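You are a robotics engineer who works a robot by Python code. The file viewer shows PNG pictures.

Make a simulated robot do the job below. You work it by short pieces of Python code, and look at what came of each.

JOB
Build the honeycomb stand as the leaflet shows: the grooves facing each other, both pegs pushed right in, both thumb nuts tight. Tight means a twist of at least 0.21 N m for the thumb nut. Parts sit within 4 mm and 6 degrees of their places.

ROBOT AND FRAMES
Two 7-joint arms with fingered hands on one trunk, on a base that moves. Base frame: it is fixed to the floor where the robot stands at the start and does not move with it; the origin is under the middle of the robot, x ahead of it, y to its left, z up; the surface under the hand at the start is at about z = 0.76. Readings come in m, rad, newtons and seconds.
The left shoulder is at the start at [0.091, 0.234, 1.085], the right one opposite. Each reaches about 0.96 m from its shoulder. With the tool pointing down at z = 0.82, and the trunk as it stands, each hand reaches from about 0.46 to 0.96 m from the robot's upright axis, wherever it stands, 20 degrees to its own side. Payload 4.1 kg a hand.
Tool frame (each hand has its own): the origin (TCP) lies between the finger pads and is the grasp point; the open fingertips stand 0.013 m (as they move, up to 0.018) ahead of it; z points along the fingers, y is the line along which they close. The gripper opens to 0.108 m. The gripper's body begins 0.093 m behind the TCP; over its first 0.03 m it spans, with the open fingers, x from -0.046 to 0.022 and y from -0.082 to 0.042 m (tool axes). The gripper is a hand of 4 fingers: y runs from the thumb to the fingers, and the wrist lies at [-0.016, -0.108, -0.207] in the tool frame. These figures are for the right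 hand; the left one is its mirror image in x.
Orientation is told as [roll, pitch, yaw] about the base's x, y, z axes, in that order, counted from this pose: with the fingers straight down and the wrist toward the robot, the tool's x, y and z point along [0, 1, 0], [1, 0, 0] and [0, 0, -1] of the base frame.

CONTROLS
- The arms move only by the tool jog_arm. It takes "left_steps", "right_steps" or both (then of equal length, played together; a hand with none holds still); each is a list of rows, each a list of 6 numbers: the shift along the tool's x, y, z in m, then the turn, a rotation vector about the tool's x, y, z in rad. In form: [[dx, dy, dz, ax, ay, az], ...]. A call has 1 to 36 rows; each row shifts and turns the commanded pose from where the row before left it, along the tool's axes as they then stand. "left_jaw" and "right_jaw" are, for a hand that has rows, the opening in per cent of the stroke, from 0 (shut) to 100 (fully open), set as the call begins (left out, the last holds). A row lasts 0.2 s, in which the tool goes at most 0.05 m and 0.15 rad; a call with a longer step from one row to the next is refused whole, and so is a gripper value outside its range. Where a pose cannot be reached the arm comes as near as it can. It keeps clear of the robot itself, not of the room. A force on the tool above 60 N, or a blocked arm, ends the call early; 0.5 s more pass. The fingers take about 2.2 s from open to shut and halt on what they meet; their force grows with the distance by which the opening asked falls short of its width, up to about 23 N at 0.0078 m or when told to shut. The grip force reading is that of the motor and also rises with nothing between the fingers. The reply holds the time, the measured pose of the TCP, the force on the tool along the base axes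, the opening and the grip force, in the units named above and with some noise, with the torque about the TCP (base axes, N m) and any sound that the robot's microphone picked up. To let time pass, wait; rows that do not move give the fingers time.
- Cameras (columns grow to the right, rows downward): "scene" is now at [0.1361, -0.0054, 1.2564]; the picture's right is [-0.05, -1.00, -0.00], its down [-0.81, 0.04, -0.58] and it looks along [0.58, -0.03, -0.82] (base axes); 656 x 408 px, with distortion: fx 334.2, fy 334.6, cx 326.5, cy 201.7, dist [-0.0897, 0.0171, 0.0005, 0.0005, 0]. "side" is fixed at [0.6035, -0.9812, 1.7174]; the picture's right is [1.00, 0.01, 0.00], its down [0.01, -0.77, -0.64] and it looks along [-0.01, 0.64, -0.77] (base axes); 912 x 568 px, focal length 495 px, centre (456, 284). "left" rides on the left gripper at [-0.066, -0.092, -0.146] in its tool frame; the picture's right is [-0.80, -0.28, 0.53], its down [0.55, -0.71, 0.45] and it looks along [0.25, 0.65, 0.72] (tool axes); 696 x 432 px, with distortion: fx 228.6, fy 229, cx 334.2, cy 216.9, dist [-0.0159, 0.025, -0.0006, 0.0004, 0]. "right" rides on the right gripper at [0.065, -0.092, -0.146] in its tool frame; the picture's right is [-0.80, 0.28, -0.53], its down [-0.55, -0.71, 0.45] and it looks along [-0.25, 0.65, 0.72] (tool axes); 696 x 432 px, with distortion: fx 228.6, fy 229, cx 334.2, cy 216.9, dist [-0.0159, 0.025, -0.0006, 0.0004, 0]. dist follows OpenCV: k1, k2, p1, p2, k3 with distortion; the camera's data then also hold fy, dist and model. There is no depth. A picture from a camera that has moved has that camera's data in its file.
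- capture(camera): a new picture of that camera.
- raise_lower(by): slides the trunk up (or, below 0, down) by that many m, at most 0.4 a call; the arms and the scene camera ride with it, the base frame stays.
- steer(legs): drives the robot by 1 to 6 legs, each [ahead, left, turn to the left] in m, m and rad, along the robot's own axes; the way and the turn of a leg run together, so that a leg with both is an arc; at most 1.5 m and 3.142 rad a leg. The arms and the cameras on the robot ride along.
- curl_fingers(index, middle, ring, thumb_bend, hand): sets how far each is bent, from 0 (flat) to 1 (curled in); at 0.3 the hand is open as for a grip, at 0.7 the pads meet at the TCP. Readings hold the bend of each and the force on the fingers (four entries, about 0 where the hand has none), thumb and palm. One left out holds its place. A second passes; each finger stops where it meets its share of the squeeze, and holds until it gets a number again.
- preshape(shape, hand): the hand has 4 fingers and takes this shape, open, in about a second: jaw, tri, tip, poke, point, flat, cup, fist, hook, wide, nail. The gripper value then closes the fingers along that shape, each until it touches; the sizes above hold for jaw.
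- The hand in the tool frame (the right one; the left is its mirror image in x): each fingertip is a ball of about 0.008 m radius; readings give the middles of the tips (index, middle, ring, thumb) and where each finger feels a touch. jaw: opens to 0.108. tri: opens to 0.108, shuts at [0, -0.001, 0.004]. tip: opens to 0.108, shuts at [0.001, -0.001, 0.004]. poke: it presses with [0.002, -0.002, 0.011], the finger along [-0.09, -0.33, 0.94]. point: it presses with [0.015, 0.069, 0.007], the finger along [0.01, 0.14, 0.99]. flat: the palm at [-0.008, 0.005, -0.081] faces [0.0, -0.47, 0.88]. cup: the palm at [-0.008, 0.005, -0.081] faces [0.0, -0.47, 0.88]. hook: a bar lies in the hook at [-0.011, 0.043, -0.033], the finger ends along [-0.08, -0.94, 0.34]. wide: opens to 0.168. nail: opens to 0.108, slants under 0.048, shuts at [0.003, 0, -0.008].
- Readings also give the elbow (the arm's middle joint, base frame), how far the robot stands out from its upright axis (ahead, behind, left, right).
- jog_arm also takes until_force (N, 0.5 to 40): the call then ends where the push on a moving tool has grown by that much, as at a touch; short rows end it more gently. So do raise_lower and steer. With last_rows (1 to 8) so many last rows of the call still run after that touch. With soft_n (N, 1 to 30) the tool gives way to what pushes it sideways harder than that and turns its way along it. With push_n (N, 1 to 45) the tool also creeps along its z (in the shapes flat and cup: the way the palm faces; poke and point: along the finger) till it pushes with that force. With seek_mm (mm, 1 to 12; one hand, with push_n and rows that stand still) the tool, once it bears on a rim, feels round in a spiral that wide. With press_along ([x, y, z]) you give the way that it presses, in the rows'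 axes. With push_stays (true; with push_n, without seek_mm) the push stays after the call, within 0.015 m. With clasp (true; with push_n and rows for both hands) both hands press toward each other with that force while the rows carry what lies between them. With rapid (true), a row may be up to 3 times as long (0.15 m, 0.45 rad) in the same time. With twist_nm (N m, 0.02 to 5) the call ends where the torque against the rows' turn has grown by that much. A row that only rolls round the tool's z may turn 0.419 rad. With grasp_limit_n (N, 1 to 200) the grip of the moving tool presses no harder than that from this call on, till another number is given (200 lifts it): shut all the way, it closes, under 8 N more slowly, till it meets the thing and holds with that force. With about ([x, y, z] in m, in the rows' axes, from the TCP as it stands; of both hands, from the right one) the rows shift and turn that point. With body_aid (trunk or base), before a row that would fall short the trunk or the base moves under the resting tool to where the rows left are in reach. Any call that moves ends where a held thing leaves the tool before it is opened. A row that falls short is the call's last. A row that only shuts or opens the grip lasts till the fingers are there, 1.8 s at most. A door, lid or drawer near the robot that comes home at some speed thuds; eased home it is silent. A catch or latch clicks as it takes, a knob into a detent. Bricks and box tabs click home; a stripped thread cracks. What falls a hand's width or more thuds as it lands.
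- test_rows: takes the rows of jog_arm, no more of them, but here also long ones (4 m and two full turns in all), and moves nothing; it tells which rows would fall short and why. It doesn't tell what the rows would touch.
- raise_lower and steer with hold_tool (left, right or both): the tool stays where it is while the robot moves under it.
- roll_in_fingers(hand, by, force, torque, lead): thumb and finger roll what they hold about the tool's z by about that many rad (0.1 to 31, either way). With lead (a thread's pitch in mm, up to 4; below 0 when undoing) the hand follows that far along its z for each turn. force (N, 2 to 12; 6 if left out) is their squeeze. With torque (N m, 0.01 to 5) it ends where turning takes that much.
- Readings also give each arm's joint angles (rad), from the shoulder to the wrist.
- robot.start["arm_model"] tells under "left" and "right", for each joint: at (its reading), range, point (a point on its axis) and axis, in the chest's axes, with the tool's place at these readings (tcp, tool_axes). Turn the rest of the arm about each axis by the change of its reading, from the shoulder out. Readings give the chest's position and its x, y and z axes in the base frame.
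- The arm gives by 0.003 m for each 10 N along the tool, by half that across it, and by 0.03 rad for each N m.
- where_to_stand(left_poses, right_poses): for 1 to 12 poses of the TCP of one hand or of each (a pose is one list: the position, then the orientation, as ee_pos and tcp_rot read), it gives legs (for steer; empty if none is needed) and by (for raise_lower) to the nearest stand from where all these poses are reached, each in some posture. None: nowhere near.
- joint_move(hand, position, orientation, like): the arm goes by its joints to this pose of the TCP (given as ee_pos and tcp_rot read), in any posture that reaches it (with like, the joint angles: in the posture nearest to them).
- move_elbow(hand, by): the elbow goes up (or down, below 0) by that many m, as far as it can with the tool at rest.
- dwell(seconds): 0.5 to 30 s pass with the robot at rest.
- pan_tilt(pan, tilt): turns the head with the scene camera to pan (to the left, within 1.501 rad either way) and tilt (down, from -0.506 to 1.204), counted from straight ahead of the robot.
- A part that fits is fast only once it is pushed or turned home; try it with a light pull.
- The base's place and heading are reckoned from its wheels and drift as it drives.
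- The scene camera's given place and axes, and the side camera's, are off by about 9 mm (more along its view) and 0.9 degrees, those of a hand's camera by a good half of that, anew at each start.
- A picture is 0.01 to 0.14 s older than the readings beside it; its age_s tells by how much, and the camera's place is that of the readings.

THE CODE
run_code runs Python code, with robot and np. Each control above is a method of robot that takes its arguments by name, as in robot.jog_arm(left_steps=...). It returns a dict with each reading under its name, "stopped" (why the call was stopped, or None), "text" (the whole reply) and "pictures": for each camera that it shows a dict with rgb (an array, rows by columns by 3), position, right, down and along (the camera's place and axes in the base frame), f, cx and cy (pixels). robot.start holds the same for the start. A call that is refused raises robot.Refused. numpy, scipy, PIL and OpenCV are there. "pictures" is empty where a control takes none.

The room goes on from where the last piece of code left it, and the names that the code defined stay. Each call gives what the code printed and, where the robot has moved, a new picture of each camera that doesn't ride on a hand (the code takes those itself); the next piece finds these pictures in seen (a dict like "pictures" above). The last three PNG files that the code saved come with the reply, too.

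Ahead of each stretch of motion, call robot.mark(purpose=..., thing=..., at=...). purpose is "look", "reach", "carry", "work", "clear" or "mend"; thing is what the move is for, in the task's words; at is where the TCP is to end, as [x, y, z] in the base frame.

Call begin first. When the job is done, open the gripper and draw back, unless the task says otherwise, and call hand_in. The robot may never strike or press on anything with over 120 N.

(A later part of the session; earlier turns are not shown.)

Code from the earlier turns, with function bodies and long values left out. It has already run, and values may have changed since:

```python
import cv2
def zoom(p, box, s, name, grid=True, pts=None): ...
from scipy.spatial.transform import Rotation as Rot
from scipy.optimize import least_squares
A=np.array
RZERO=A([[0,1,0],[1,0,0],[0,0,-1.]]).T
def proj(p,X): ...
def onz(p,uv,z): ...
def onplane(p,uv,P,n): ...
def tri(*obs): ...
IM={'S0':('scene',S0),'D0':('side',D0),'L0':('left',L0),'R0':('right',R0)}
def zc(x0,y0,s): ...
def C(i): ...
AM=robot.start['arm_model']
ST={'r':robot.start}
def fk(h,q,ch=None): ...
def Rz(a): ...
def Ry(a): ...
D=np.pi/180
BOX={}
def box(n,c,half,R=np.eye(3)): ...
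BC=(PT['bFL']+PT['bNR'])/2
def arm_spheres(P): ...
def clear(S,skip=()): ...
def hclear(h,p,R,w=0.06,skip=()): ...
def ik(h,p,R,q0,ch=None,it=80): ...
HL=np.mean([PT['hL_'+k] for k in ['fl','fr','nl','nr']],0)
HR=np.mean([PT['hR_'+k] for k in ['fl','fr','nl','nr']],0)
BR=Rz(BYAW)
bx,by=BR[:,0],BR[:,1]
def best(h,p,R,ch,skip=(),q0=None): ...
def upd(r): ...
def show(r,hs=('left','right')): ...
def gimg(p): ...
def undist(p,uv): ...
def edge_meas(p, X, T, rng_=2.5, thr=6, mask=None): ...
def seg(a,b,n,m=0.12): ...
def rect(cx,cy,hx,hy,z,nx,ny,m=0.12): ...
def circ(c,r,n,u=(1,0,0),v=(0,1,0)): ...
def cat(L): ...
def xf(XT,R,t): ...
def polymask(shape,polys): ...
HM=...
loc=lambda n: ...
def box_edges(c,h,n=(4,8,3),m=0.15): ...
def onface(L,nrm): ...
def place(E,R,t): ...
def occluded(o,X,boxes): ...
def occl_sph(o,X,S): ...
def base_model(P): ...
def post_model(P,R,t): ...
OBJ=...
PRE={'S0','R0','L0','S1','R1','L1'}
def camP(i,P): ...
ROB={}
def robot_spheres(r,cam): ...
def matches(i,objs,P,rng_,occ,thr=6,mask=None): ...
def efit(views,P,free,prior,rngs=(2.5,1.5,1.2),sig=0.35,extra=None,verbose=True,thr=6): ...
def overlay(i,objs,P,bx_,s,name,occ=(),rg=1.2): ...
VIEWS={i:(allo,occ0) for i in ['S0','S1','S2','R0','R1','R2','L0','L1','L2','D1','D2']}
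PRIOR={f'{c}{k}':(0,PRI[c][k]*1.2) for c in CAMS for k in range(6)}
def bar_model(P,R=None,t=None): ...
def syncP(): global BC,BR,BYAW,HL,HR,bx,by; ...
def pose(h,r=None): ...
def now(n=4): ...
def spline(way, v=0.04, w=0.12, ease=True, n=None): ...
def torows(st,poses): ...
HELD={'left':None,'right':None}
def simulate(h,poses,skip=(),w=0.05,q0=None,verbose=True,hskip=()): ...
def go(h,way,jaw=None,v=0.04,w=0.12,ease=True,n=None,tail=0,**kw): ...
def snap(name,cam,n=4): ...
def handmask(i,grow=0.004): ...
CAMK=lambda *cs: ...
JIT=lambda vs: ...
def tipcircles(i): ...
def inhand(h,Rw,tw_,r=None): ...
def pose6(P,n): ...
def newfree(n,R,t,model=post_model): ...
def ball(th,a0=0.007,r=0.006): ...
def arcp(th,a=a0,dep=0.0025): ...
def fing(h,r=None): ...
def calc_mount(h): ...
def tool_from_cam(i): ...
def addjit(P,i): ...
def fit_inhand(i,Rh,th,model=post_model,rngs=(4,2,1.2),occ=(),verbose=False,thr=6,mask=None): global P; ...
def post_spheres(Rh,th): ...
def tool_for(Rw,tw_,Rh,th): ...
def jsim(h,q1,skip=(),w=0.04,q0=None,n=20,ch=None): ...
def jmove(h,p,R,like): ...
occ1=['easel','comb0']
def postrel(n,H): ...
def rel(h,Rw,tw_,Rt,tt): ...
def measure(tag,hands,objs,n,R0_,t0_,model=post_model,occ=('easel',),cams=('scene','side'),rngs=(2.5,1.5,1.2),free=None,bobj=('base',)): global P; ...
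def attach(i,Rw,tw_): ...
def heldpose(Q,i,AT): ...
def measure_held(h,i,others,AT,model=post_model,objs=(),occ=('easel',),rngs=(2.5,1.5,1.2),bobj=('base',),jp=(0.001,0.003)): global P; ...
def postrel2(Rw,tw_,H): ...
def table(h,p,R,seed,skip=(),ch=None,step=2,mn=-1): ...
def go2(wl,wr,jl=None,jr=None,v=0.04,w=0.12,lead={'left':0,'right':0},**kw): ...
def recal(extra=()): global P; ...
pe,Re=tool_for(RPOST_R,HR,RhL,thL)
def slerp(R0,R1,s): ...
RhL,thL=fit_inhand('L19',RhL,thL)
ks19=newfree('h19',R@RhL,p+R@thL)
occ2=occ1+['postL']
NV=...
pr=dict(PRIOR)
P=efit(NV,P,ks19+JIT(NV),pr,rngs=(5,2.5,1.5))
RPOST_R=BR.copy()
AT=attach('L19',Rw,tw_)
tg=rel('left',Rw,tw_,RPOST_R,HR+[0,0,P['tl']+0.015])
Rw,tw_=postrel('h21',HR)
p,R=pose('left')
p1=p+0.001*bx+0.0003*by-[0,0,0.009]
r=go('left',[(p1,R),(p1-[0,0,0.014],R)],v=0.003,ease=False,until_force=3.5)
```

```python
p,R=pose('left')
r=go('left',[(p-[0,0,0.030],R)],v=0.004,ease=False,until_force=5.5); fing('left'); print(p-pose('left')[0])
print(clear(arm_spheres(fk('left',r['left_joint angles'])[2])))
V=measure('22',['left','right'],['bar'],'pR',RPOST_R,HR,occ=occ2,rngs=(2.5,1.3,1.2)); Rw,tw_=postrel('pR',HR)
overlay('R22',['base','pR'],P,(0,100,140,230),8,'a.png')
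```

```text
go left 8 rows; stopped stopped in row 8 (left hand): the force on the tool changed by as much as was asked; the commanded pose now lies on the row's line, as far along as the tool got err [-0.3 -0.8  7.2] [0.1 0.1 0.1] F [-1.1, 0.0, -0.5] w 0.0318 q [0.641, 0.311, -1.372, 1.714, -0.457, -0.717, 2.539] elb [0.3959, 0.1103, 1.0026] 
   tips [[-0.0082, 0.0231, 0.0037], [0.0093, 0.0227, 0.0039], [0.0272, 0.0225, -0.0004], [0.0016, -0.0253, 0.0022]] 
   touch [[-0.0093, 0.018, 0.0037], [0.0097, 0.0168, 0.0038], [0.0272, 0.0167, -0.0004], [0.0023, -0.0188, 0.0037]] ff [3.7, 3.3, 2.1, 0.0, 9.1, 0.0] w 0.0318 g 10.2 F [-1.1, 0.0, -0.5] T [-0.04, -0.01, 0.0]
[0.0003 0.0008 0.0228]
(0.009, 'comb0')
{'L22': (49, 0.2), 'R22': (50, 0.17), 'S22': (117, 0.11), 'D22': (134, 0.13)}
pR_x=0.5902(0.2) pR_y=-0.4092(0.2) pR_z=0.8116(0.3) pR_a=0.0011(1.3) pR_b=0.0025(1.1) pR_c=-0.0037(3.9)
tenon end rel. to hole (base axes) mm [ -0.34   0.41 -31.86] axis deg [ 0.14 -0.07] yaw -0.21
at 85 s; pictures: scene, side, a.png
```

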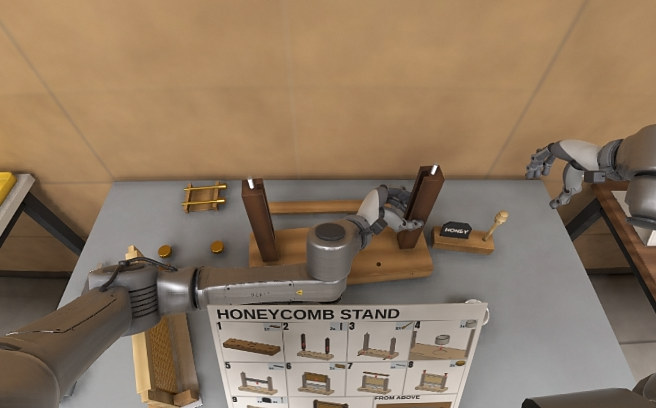

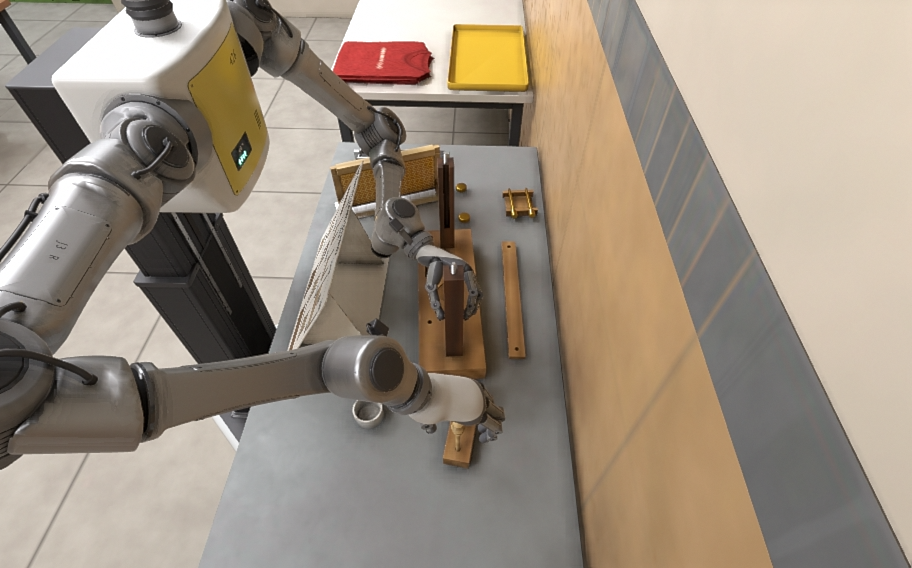

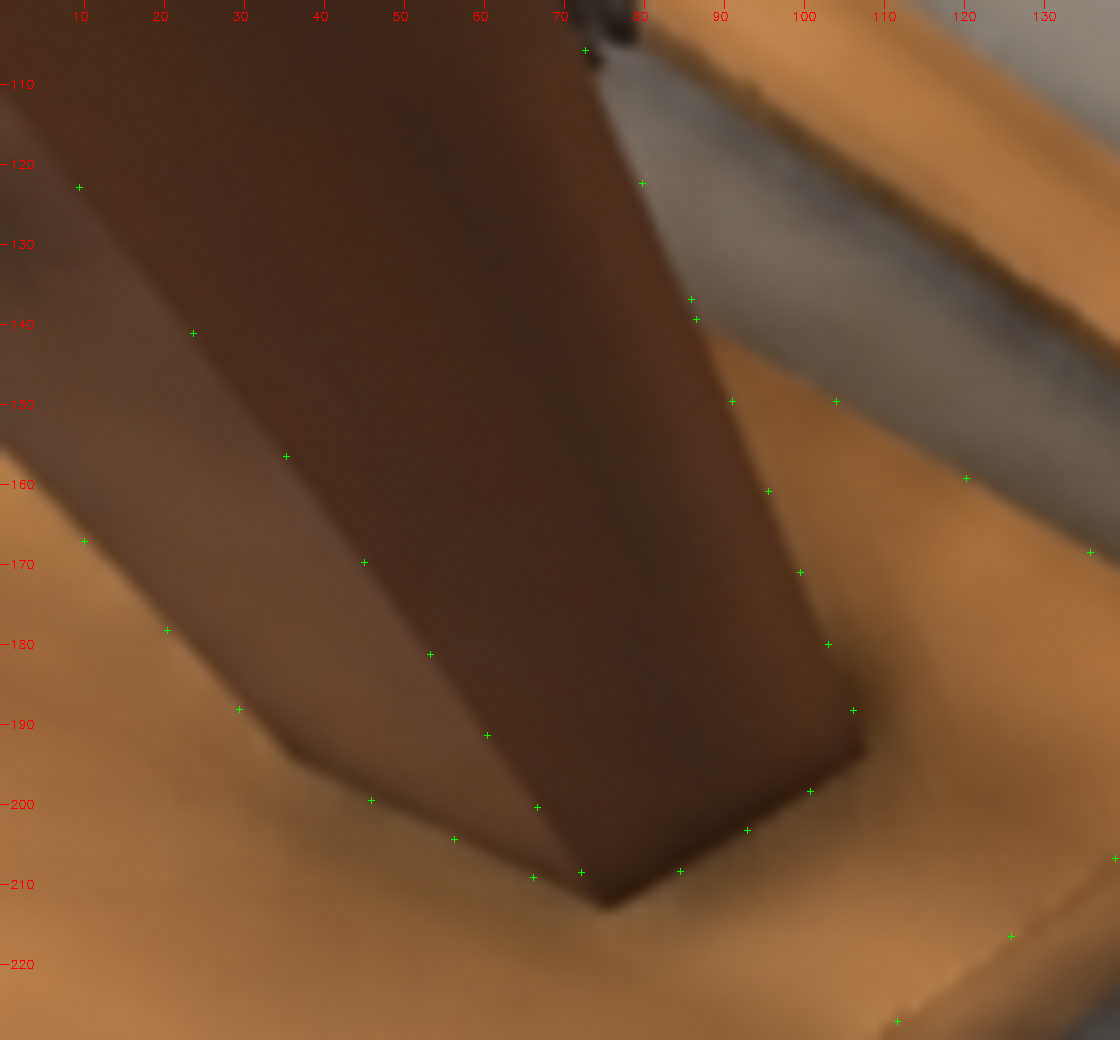

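```python
zoom(IM['L17'][1],(345,90,475,235),8,'a.png'); zoom(IM['L18'][1],(295,40,435,220),7,'b.png'); zoom(IM['R19'][1],(0,230,100,300),10,'c.png')
```

```text
at 85 s; pictures: a.png, b.png, c.png
```

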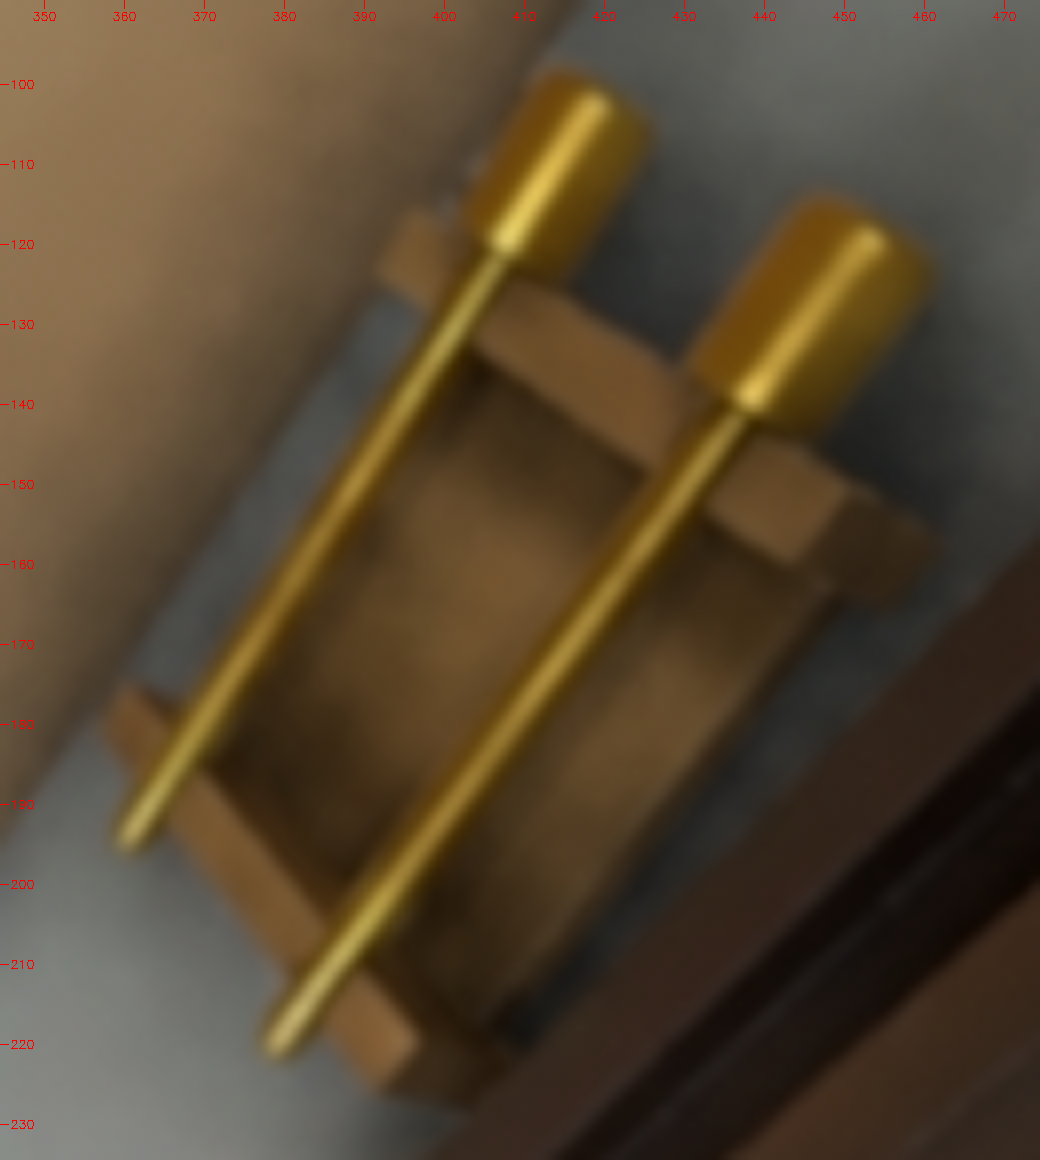

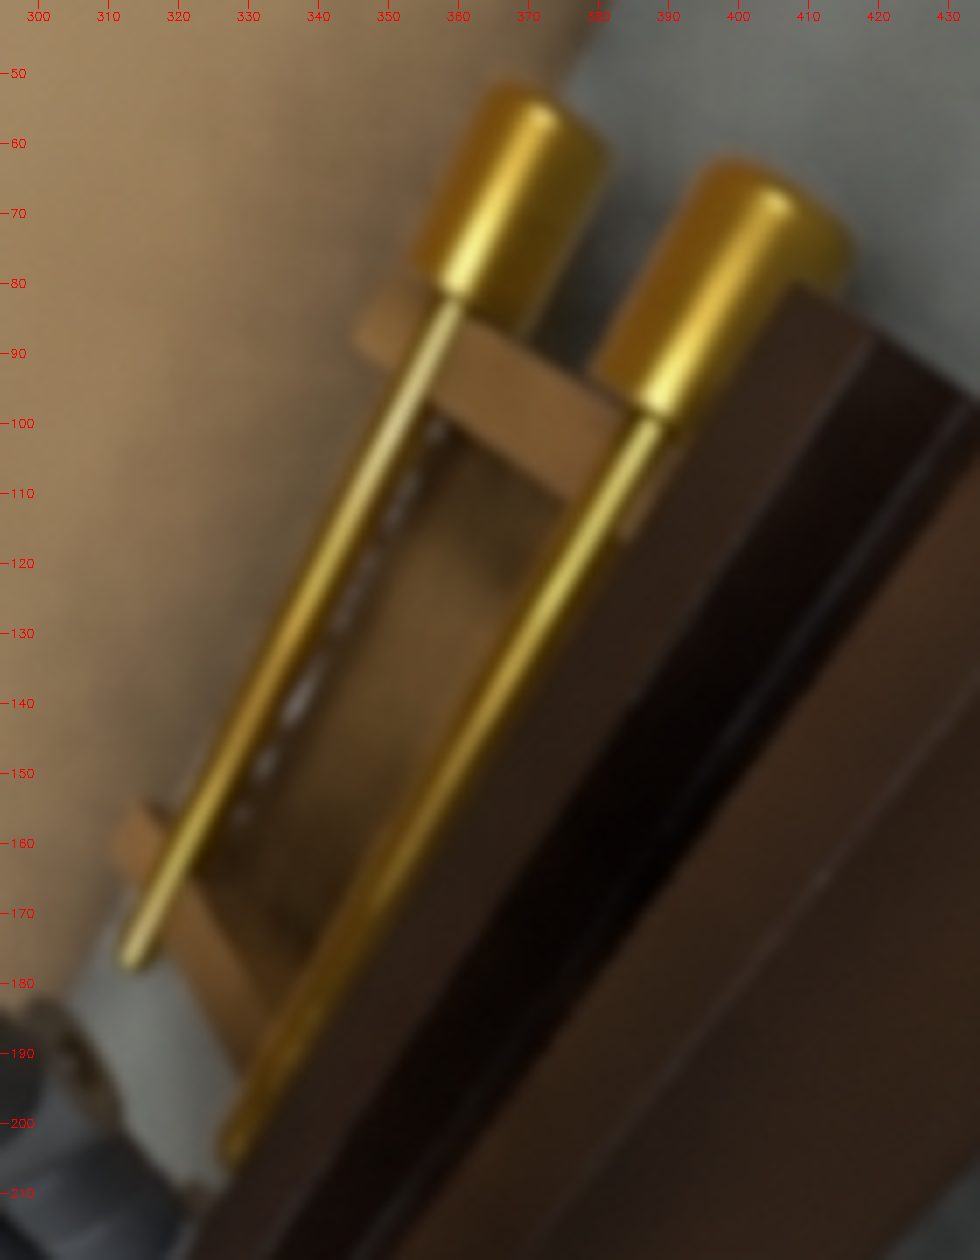

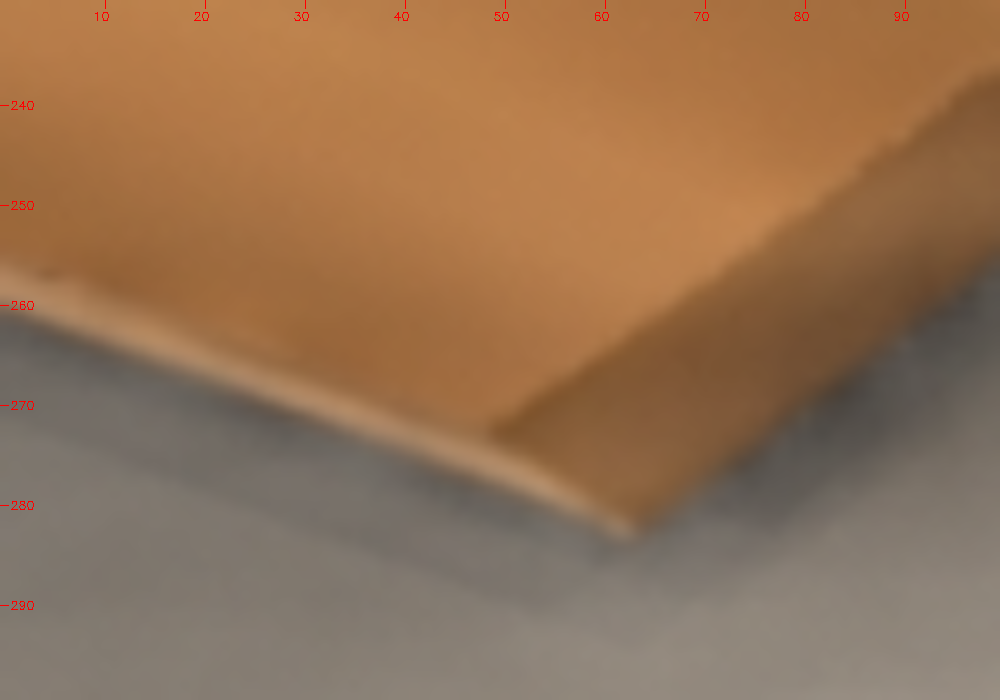

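```python
CAMPOS=[np.zeros(3)]
def cyl_edges(R,t,z0,z1,r,n,caps=(0,0),m=0.1):
    o=CAMPOS[0]; ax=R[:,2]; v=o-t; v=v-ax*(v@ax); d=np.linalg.norm(v); v/=d; u=np.cross(ax,v); c=min(r/d,0.99); s=np.sqrt(1-c*c); out=[]
    for sg in (-1,1):
        nn=c*v+sg*s*u; X,T=seg(t+ax*z0+r*nn,t+ax*z1+r*nn,n,m); w=o-X; w/=np.linalg.norm(w,axis=1)[:,None]; out.append(np.c_[X,T,w,-w])
    for z,k,sg in ((z0,caps[0],-1),(z1,caps[1],1)):
        if k:
            X,T=circ(t+ax*z,r,k,v,u); nr=(X-(t+ax*z))/r; out.append(np.c_[X,T,nr,np.tile(sg*ax,(k,1))])
    return np.concatenate(out)
def peg_model(P,R,t):
    E=[cyl_edges(R,t,0.003,P['gl']-0.004,P['gr'],16,m=0.04),cyl_edges(R,t,-P['ghl']+0.001,0,P['ghr'],5,m=0.15)]
    E.append(cyl_edges(R,t,-P['ghl'],0,P['ghr']-0.0004,1,(12,0))[2:])
    o=CAMPOS[0]; v=o-t; v=v-R[:,2]*(v@R[:,2]); v/=np.linalg.norm(v); u=np.cross(R[:,2],v)
    X=A([t+R[:,2]*P['gl']+s*u for s in(-0.0005,0.0005)]); w=o-X; w/=np.linalg.norm(w,axis=1)[:,None]; E.append(np.c_[X,np.tile(u,(2,1)),w,-w])
    return np.concatenate(E),[(t+R@[0,0,-P['ghl']/2],A([P['ghr']*.7,P['ghr']*.7,P['ghl']/2]),R)]
def matches(i,objs,P,rng_,occ,thr=6,mask=None):
    cam=IM[i][0]; q=camP(i,P); o=q['position']; CAMPOS[0]=o; ms=[OBJ[k](P) for k in objs]
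    E=np.concatenate([m[0] for m in ms]); bxs=sum([m[1] for m in ms],[])+[BOX[k] for k in occ]
    v=o-E[:,:3]; v/=np.linalg.norm(v,axis=1)[:,None]; d1=(v*E[:,6:9]).sum(1); d2=(v*E[:,9:12]).sum(1)
    vis=(np.maximum(d1,d2)>0.08)&~occluded(o,E[:,:3],bxs)&(np.abs((v*E[:,3:6]).sum(1))<0.97)&(v@q['along']<-0.35)
    if i in ROB: vis&=~occl_sph(o,E[:,:3],robot_spheres(ROB[i],cam))
    crease=(np.minimum(d1,d2)>0)&(np.abs((E[:,6:9]*E[:,9:12]).sum(1))<0.5)
    ii=np.where(vis)[0]
    if len(ii)==0: return ii,np.zeros((0,2)),np.zeros((0,2)),np.zeros(0)
    uv,n,ok=edge_meas(q,E[ii,:3],E[ii,3:6],rng_,thr,mask if mask is not None else HM.get(cam))
    return ii[ok],uv[ok],n[ok],np.where(crease[ii][ok],0.4,1.0)
STATIC={'base','bar','postL0','postR0','postLs'}
def efit(views,P,free,prior,rngs=(2.5,1.5,1.2),sig=0.35,extra=None,verbose=True,thr=6):
    P=dict(P); Pp=dict(P)
    for rg in rngs:
        M={i:matches(i,v[0],P,rg,v[1],thr,v[2] if len(v)>2 else None) for i,v in views.items()}
        def res(x,per=False):
            Q=dict(P); Q.update(zip(free,x)); cache={}; r=[]
            for i,v in views.items():
                idx,uv,n,w=M[i]
                if len(idx)==0: r.append(np.zeros(0)); continue
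                q=camP(i,Q); CAMPOS[0]=q['position']
                for k in v[0]:
                    if k not in cache or k not in STATIC: cache[k]=OBJ[k](Q)[0][:,:3]
                X=np.concatenate([cache[k] for k in v[0]])[idx]
                r.append(((proj(q,X)-uv)*n).sum(1)*w/sig)
            if per: return r
            r.append(A([(Q[k]-prior[k][0])/prior[k][1] if k in prior else (Q[k]-Pp[k])/0.01 for k in free]))
            if extra: r.append(A(extra(Q)))
            return np.concatenate(r)
        nm=sum(len(M[i][0]) for i in views)
        def loss(z):
            rho=np.empty((3,len(z))); rho[0]=z; rho[1]=1; rho[2]=0; zz=z[:nm]
            rho[0,:nm]=np.log1p(zz); rho[1,:nm]=1/(1+zz)
            return rho
        s=least_squares(res,[P[k] for k in free],x_scale=0.001,loss=loss,f_scale=1.3,max_nfev=15)
        P.update(zip(free,s.x))
    sd=dict(zip(free,np.sqrt(np.diag(np.linalg.inv(s.jac.T@s.jac)))))
    if verbose:
        print({i:(len(x),round(float(np.median(np.abs(x))*sig),2) if len(x) else None) for i,x in zip(views,res(s.x,True))})
        print(' '.join(f'{k}={P[k]:.4f}({sd[k]*1e3:.1f})' for k in free if not k.startswith('j')))
    return P
def frame_z(z,up=(0,0,1)):
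    z=A(z,float)/np.linalg.norm(z); x=np.cross(up,z); x/=np.linalg.norm(x); return A([x,np.cross(z,x),z]).T
l17,l18=camP('L17',P),camP('L18',P); f7=zc(345,90,8); f8=zc(295,40,7); r0=camP('R0',P); s0=camP('S0',P); fs=zc(150,90,9); d1=camP('D1',P)
tipN,e=tri((l17,f7(277,1050)),(s0,fs(785,236)),(d1,zc(320,135,6)(1135,322))); print(tipN,e)
tipF,e=tri((l17,f7(127,845)),(l18,f8(131,966)),(s0,fs(797,114)),(d1,zc(320,135,6)(1238,318))); print(tipF,e)
shN,e=tri((l17,f7(748,402)),(s0,fs(1172,206)),(r0,zc(0,0,6)(305,338))); print(shN,e)
shF,e=tri((l17,f7(508,250)),(s0,fs(1168,90)),(r0,zc(0,0,6)(508,296))); print(shF,e)
P.update(gl=0.098,gr=0.003,ghl=0.025,ghr=0.008)
kN=newfree('pegN',frame_z(tipN-shN),shN); kF=newfree('pegF',frame_z(tipF-shF),shF)
V={i:(['pegN','pegF'],[]) for i in ['R0','L14','L2','S0','D1']}; V['L17']=(['pegN','pegF'],[],handmask('L17')); V['L18']=(['pegF'],[],handmask('L18'))
P=efit(V,P,kN+kF+['gl','gr','ghl','ghr']+JIT(['L18']),PRIOR,rngs=(2,1.2,1.2))
for n in ['pegN','pegF']: Rw,tw_=pose6(P,n); print(n,tw_,Rw[:,2])
overlay('L17',['pegN','pegF'],P,(345,90,475,235),7,'a.png')
print('rest',[onz(l17,f7(*q),0.777) for q in [(848,490),(797,560),(418,1040),(378,1090),(132,688),(376,262)]])
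print('rest corners',tri((l17,f7(797,560)),(s0,fs(1128,250))),tri((l17,f7(418,1040)),(s0,fs(857,283))))
print('floor edge',[onz(l17,f7(*q),0.763) for q in [(825,590),(490,1020)]], [onz(l17,f7(*q),0.759) for q in [(940,550),(880,605)]])
for i,uv in [('S2',zc(240,195,7)(233,675)),('S14',zc(210,105,6)(356,1027)),('S1',zc(320,170,7)(235,615)),('S1',zc(320,170,7)(1104,526))]:
    print(i,(onplane(camP(i,P),uv,BC-0.07*bx,bx)-BC)@BR)
```

```text
[0.7451 0.1706 0.778 ] [array([0. , 0.1]), array([-0.1, -0.2]), array([-0.1,  0.1])]
[0.7961 0.1745 0.7774] [array([0.2, 0.2]), array([-0.5, -0.5]), array([-0.3, -0.1]), array([-0.1,  0.3])]
[0.7497 0.0703 0.7808] [array([-0. ,  0.9]), array([ 0.2, -0.3]), array([0.2, 0.2])]
[0.7996 0.0737 0.7798] [array([0.1, 0.9]), array([ 0.2, -0.3]), array([0.1, 0.1])]
{'R0': (47, 0.32), 'L14': (38, 0.24), 'L2': (44, 0.26), 'S0': (77, 0.32), 'D1': (67, 0.31), 'L17': (35, 0.24), 'L18': (13, 0.08)}
pegN_x=0.7516(0.2) pegN_y=0.0702(0.3) pegN_z=0.7821(0.3) pegN_a=0.0016(4.1) pegN_b=-0.1653(6.4) pegN_c=0.0162(2.1) pegF_x=0.8031(0.3) pegF_y=0.0750(0.2) pegF_z=0.7751(0.3) pegF_a=0.0306(3.9) pegF_b=0.0488(11.5) pegF_c=0.0193(5.4) gl=0.0980(10.0) gr=0.0030(10.0) ghl=0.0250(10.0) ghr=0.0080(10.0)
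pegN [0.7516 0.0702 0.7821] [-0.0567  0.9978 -0.0343]
pegF [0.8031 0.075  0.7751] [-0.0546  0.9985  0.0091]
rest [array([0.7343, 0.0708, 0.777 ]), array([0.7333, 0.0794, 0.777 ]), array([0.7288, 0.1521, 0.777 ]), array([0.7283, 0.1611, 0.777 ]), array([0.8183, 0.1582, 0.777 ]), array([0.8263, 0.0854, 0.777 ])]
rest corners (array([0.7282, 0.0795, 0.7838]), [array([-0.8,  1. ]), array([ 0.4, -0. ])]) (array([0.7284, 0.1512, 0.7764]), [array([ 1.1, -0.2]), array([-0.4, -0.3])])
floor edge [array([0.7378, 0.0817, 0.763 ]), array([0.7322, 0.1487, 0.763 ])] [array([0.7324, 0.0713, 0.759 ]), array([0.7334, 0.0796, 0.759 ])]
S2 [-0.07    0.1618 -0.0173]
S14 [-0.07    0.1603 -0.0133]
S1 [-0.07    0.1609 -0.0168]
S1 [-0.07   -0.1595 -0.0163]
at 85 s; pictures: a.png
```

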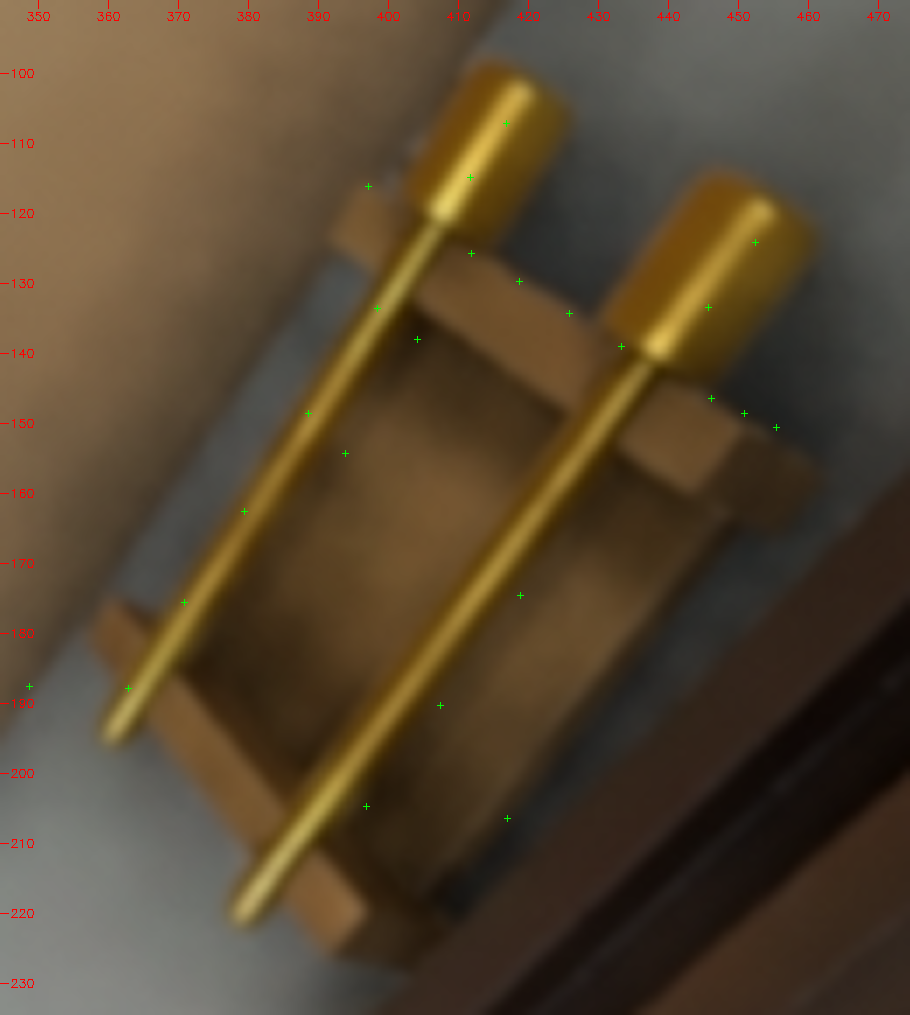

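```python
def goldimg(rgb):
    x=cv2.GaussianBlur(rgb.astype(np.float32),(0,0),0.4); R_,G_,B_=x[...,0],x[...,1],x[...,2]
    f=(G_-B_)/(G_+B_+12)            # brass: blue far below green
    hl=np.clip((G_-120)/30,0,1)*np.clip((G_-B_-35)/15,0,1)*np.clip((G_/(R_+1)-0.74)/0.06,0,1)
    f=np.maximum(f,hl*0.6); f=np.clip(f,0,0.6)
    return np.repeat((f*300)[...,None],3,2).clip(0,255).astype(np.uint8)
def gold(i):
    cam,p=IM[i]; q=dict(p); q['rgb']=goldimg(p['rgb']); IM[i+'g']=(cam,q)
    if i in ROB: ROB[i+'g']=ROB[i]
    if i in PRE: PRE.add(i+'g')
    addjit(P,i+'g')
    for k in range(6):
        if f'j{i}_{k}' in P: P[f'j{i}g_{k}']=P[f'j{i}_{k}']
    return i+'g'
kN=newfree('pegN',frame_z(tipN-shN),shN-[0,0,0.002],peg_model); kF=newfree('pegF',frame_z(tipF-shF),shF-[0,0,0.002],peg_model)
V={gold(i):(['pegN','pegF'],[]) for i in ['R0','L14','L2','S0','D1']}; V[gold('L17')]=(['pegN','pegF'],[],handmask('L17')); V[gold('L18')]=(['pegF'],[],handmask('L18'))
P=efit(V,P,kN+kF+['gl','gr','ghl','ghr']+JIT(['L18g']),PRIOR,rngs=(2.5,1.5,1.2))
for n in ['pegN','pegF']: Rw,tw_=pose6(P,n); print(n,tw_,Rw[:,2])
def overlay(i,objs,P,bx_,s,name,occ=(),rg=1.2,src=None):
    q=camP(i,P); idx,uv,n,w=matches(i,objs,P,rg,occ,mask=handmask(i) if (i in ROB and IM[i][0] in('left','right')) else None); X=np.concatenate([OBJ[k](P)[0][:,:3] for k in objs])
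    zoom(IM[src or i][1],bx_,s,name,pts=proj(q,X[idx]))
overlay('L17g',['pegN','pegF'],P,(345,90,475,235),7,'a.png'); overlay('L17g',['pegN','pegF'],P,(345,90,475,235),7,'b.png',src='L17')
```

```text
{'R0g': (80, 0.26), 'L14g': (98, 0.62), 'L2g': (97, 0.69), 'S0g': (96, 0.21), 'D1g': (102, 0.55), 'L17g': (98, 0.22), 'L18g': (49, 0.34)}
pegN_x=0.7511(0.5) pegN_y=0.0738(6.2) pegN_z=0.7790(0.2) pegN_a=0.0338(7.1) pegN_b=0.0022(99.8) pegN_c=0.0225(3.4) pegF_x=0.8015(0.4) pegF_y=0.0775(6.2) pegF_z=0.7783(0.2) pegF_a=0.0173(5.4) pegF_b=0.0010(99.9) pegF_c=0.0182(3.8) gl=0.0953(6.2) gr=0.0039(0.0) ghl=0.0241(6.2) ghr=0.0076(0.0)
pegN [0.7511 0.0738 0.779 ] [-0.0681  0.9977  0.0064]
pegF [0.8015 0.0775 0.7783] [-0.0531  0.9986 -0.0064]
at 85 s; pictures: a.png, b.png
```

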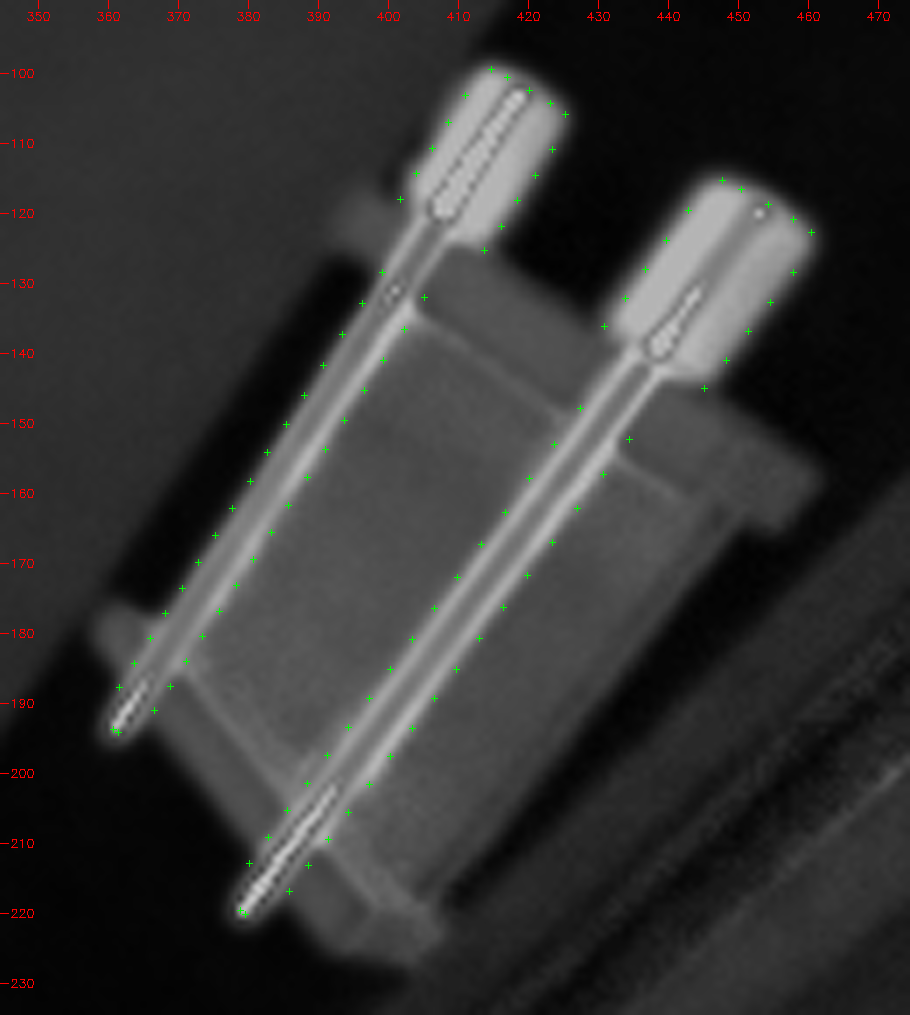

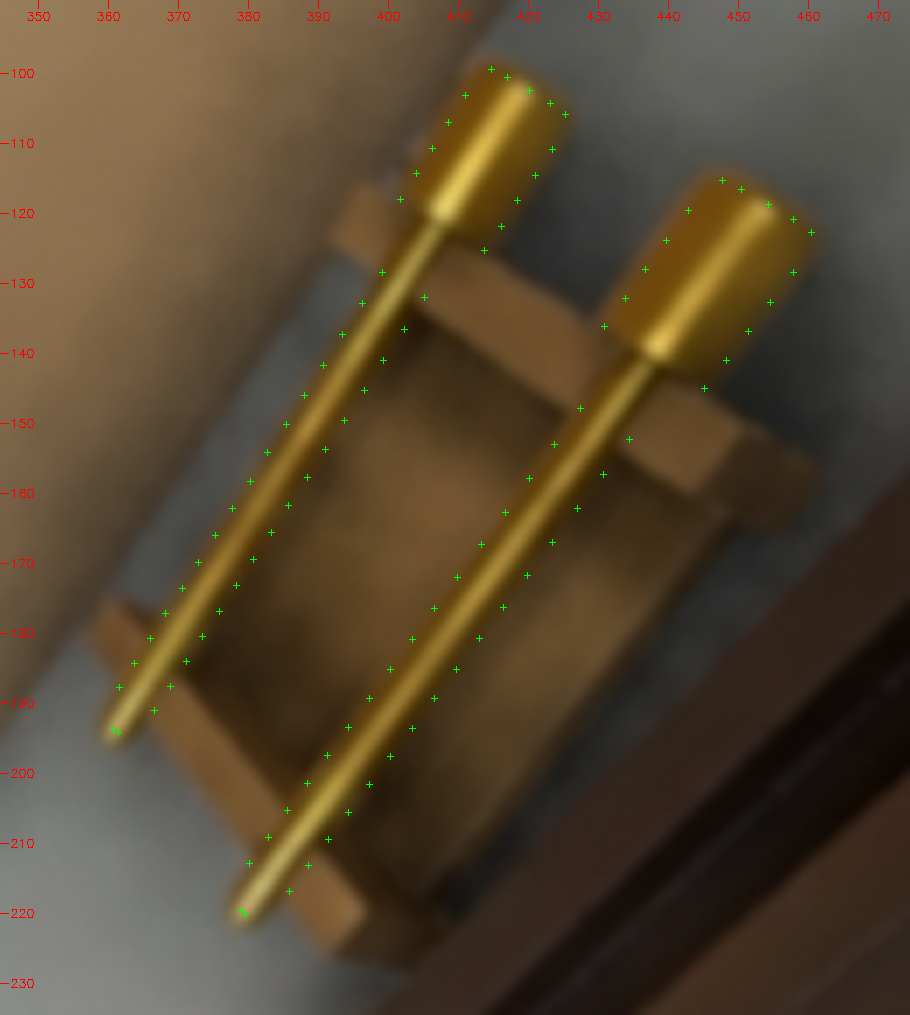

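```python
def ik_soft(h,p,R,q0,ch=None):
    q,ok=ik(h,p,R,q0,ch); lo,hi=A(AM[h]['range']).T; m=0.078*(hi-lo)
    for it in range(6):
        e=np.minimum(hi-m-q,0)+np.maximum(lo+m-q,0)
        if np.abs(e).max()<0.01: break
        pp,RR,Pj,Ax=fk(h,q,ch); J=np.r_[np.cross(Ax,pp-Pj).T,Ax.T]; v=np.linalg.svd(J)[2][-1]
        q2,ok2=ik(h,p,R,np.clip(q+v*(v@e)*0.7,lo,hi),ch)
        if ok2: q=q2
    return q,ok
def simulate(h,poses,skip=(),w=0.05,q0=None,verbose=True,hskip=()):
    q=A(ST['r'][h+'_joint angles']) if q0 is None else A(q0); lo,hi=A(AM[h]['range']).T; wa=(9,);wh=(9,);wo=(9,); bad=[];mg=9;m6=9
    for k,(p,R) in enumerate(poses):
        q,ok=ik_soft(h,p,R,q)
        if not ok: bad.append(k)
        Pj=fk(h,q)[2]; wa=min(wa,clear(arm_spheres(Pj),skip)+(k,)); wh=min(wh,hclear(h,p,R,w,tuple(skip)+tuple(hskip))+(k,)); mg=min(mg,np.minimum(q-lo,hi-q).min()); m6=min(m6,abs(q[5]))
        if HELD[h] is not None:
            S=HELD[h].copy(); S[:,:3]=S[:,:3]@R.T+p; wo=min(wo,clear(S,tuple(skip)+tuple(hskip))+(k,))
    if verbose: print(h,'rows',len(poses),'arm',wa,'hand',wh,'held',wo,'bad',bad,'marg',round(mg,2),'j6min',round(m6,2),'q',np.round(q,2),'elb',np.round(Pj[3],3))
    return q
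HELD['left']=None; P.update(gl=0.099,gr=0.0033,ghl=0.023,ghr=0.0078)
box('postR',HR+[0,0,0.125],[0.018,0.018,0.125],BR); box('studR',HR+[0,0,0.262],[0.003,0.003,0.013],BR)
box('postL',HL+[0,0,0.125],[0.018,0.018,0.125],BR); box('studL',HL+[0,0,0.262],[0.003,0.003,0.013],BR); box('base',BC-[0,0,0.025],[0.07,0.21,0.025],BR)
box('table',[0.52,-0.23,0.759-0.02],[0.33,0.66,0.02]); TZ=0.759
gy=0.059; gdir=Rz(gy)@[0,1,0]; shN=A([0.7511,0.071,0.7785]); shF=A([0.8016,0.0745,0.7785])
box('pegrest',[0.776,0.118,0.761],[0.042,0.045,0.002],Rz(gy)); box('sup1',[0.779,0.078,0.768],[0.046,0.005,0.009],Rz(gy)); box('sup2',[0.774,0.159,0.768],[0.046,0.005,0.009],Rz(gy))
RgN=Rz(gy)@Ry(-5*D)@RZERO; pgN=shN+0.032*gdir-RgN@[0,0,0.0035]; preN=pgN+[-0.005,0,0.05]
p,R=pose('left')
way=[(p+[0,0.03,0.04],R),(p+[0.03,0.08,0.17],slerp(R,RgN,0.15)),(A([0.67,-0.1,1.17]),slerp(R,RgN,0.55)),(A([0.72,0.08,1.03]),slerp(R,RgN,0.95)),(preN,RgN)]
ps=spline([(p,R)]+way); q=A(ST['r']['left_joint angles'])
for k in range(0,len(ps),4): q=simulate('left',ps[k:k+4],q0=q,w=0.06)
simulate('left',[(pgN,RgN)],q0=q,w=0.014)
o=table('left',pgN,RgN,q,mn=0.0)
```

```text
left rows 4 arm (0.017, 'comb0', 0) hand (0.01, 'postR', 0) held (9,) bad [] marg 0.43 j6min 0.74 q [ 0.89  0.51 -1.36  2.08 -0.1  -0.99  2.43] elb [0.465 0.161 1.095]
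left rows 4 arm (0.065, 'studL', 0) hand (0.048, 'postR', 0) held (9,) bad [] marg 0.22 j6min 1.06 q [ 1.18  0.8  -1.31  2.3   0.37 -1.12  2.28] elb [0.495 0.229 1.235]
left rows 4 arm (0.159, 'studL', 0) hand (0.092, 'studL', 3) held (9,) bad [] marg 0.14 j6min 1.03 q [ 1.32  1.2  -1.32  2.36  0.74 -1.03  1.96] elb [0.425 0.326 1.342]
left rows 4 arm (0.21, 'wall', 3) hand (0.077, 'wall', 3) held (9,) bad [] marg 0.17 j6min 0.96 q [ 1.25  1.34 -1.45  2.24  0.7  -0.96  1.65] elb [0.379 0.362 1.342]
left rows 4 arm (0.153, 'postL', 3) hand (0.053, 'wall', 3) held (9,) bad [] marg 0.33 j6min 0.92 q [ 1.07  1.22 -1.55  2.01  0.43 -0.92  1.63] elb [0.394 0.351 1.276]
left rows 4 arm (0.09, 'comb0', 3) hand (0.04, 'wall', 3) held (9,) bad [] marg 0.58 j6min 0.8 q [ 0.89  1.03 -1.57  1.7   0.2  -0.8   1.7 ] elb [0.404 0.321 1.188]
left rows 1 arm (0.056, 'comb0', 0) hand (0.005, 'sup1', 0) held (9,) bad [] marg 0.97 j6min 0.73 q [ 0.82  0.94 -1.56  1.54  0.13 -0.73  1.73] elb [0.404 0.303 1.153]
     [ 1.4   0.77 -2.54  1.47 -0.16 -0.57  2.78] [0.51 0.22 1.28] (0.06, 'comb0')
     [ 1.31  0.84 -2.36  1.49 -0.09 -0.59  2.55] [0.49 0.24 1.26] (0.06, 'comb0')
     [ 1.2   0.9  -2.18  1.51 -0.02 -0.62  2.33] [0.47 0.27 1.24] (0.06, 'comb0')
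     [ 1.08  0.93 -1.98  1.52  0.04 -0.65  2.12] [0.45 0.29 1.21] (0.06, 'comb0')
     [ 0.95  0.95 -1.77  1.54  0.09 -0.69  1.92] [0.43 0.3  1.18] (0.06, 'comb0')
     [ 0.82  0.94 -1.56  1.54  0.13 -0.73  1.73] [0.4  0.3  1.15] (0.056, 'comb0')
     [ 0.7   0.91 -1.35  1.55  0.16 -0.77  1.54] [0.38 0.3  1.12] (0.048, 'comb0')
     [ 0.57  0.85 -1.14  1.55  0.17 -0.82  1.35] [0.36 0.29 1.09] (0.039, 'comb0')
     [ 0.47  0.76 -0.93  1.54  0.18 -0.86  1.15] [0.34 0.28 1.05] (0.029, 'comb0')
     [ 0.38  0.65 -0.73  1.54  0.16 -0.91  0.95] [0.32 0.25 1.01] (0.017, 'comb0')
at 85 s; pictures: none, as the robot has not moved
```

```python
robot.mark(purpose='clear',thing='second post',at=[0.71,0.07,1.04])
def go(h,way,jaw=None,v=0.04,w=0.12,ease=True,n=None,tail=0,lead=0,**kw):
    st=pose(h); ps=spline([st]+list(way),v,w,ease,n); rows=[[0.]*6]*lead+torows(st,ps)+[[0.]*6]*tail
    for i in range(0,len(rows),36):
        a={h+'_steps':rows[i:i+36]}
        if jaw is not None and i==0: a[h+'_jaw']=jaw
        r=upd(robot.jog_arm(**a,**kw))
        if r['stopped']: break
    p,R=pose(h); print('  go',h,len(rows),'rows; stopped',r['stopped'],'err',np.round((p-way[-1][0])*1e3,1),np.round(Rot.from_matrix(R@way[-1][1].T).as_rotvec()/D,1),'F',r[h+'_force'],'w',r[h+'_gripper_width'],'q',r[h+'_joint angles'],'elb',r[h+'_elbow'], r.get('sound',''),'clr',clear(arm_spheres(fk(h,r[h+'_joint angles'])[2])))
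    return r
way=[(p+[0,0.03,0.04],R),(p+[0.03,0.08,0.17],slerp(R,RgN,0.15)),(A([0.67,-0.1,1.17]),slerp(R,RgN,0.55)),(A([0.71,0.07,1.04]),slerp(R,RgN,0.95))]
r=go('left',way,jaw=58,lead=2); assert not r['stopped']
robot.mark(purpose='reach',thing='peg',at=[float(x) for x in pgN])
r=upd(robot.preshape(shape='tri',hand='left'))
simulate('left',spline([pose('left'),(preN,RgN),(pgN,RgN)]),w=0.02)
r=go('left',[(preN,RgN)],jaw=14,v=0.025); fing('left')
for c,i in [('left','L23'),('scene','S23')]: snap(i,c)
zoom(IM['L23'][1],(240,120,520,380),4,'a.png',pts=np.r_[tipcircles('L23'),proj(C('L23'),[shN,shN+0.099*gdir,shF,shF+0.099*gdir])])
```

```text
go left 21 rows; stopped None err [1.  0.3 1.9] [ 0.   0.1 -0.1] F [-0.4, -0.2, 0.1] w 0.0625 q [1.173, 1.299, -1.487, 2.197, 0.569, -1.042, 1.609] elb [0.3863, 0.3595, 1.3169]  clr (0.181, 'studL')
left rows 9 arm (0.055, 'comb0', 8) hand (0.005, 'sup1', 8) held (9,) bad [] marg 0.36 j6min 0.73 q [ 0.81  0.94 -1.54  1.55  0.13 -0.73  1.72] elb [0.403 0.304 1.15 ]
  go left 11 rows; stopped None err [-0.3  1.2 -0.4] [-0.4 -0.1  0.3] F [0.8, 0.1, -0.2] w 0.0148 q [0.88, 1.033, -1.566, 1.707, 0.18, -0.799, 1.721] elb [0.3998, 0.3237, 1.1884]  clr (0.089, 'comb0')
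   tips [[-0.0087, 0.0149, 0.0043], [0.009, 0.0148, 0.0042], [0.0268, -0.0078, -0.0592], [-0.0003, -0.0159, 0.0025]] 
   touch None ff [0.0, 0.0, 0.0, 0.0, 0.0, 0.1] w 0.0148 g 0.0 F [0.8, 0.1, -0.2] T [-0.02, 0.0, 0.03]
at 94 s; pictures: scene, side, a.png
```

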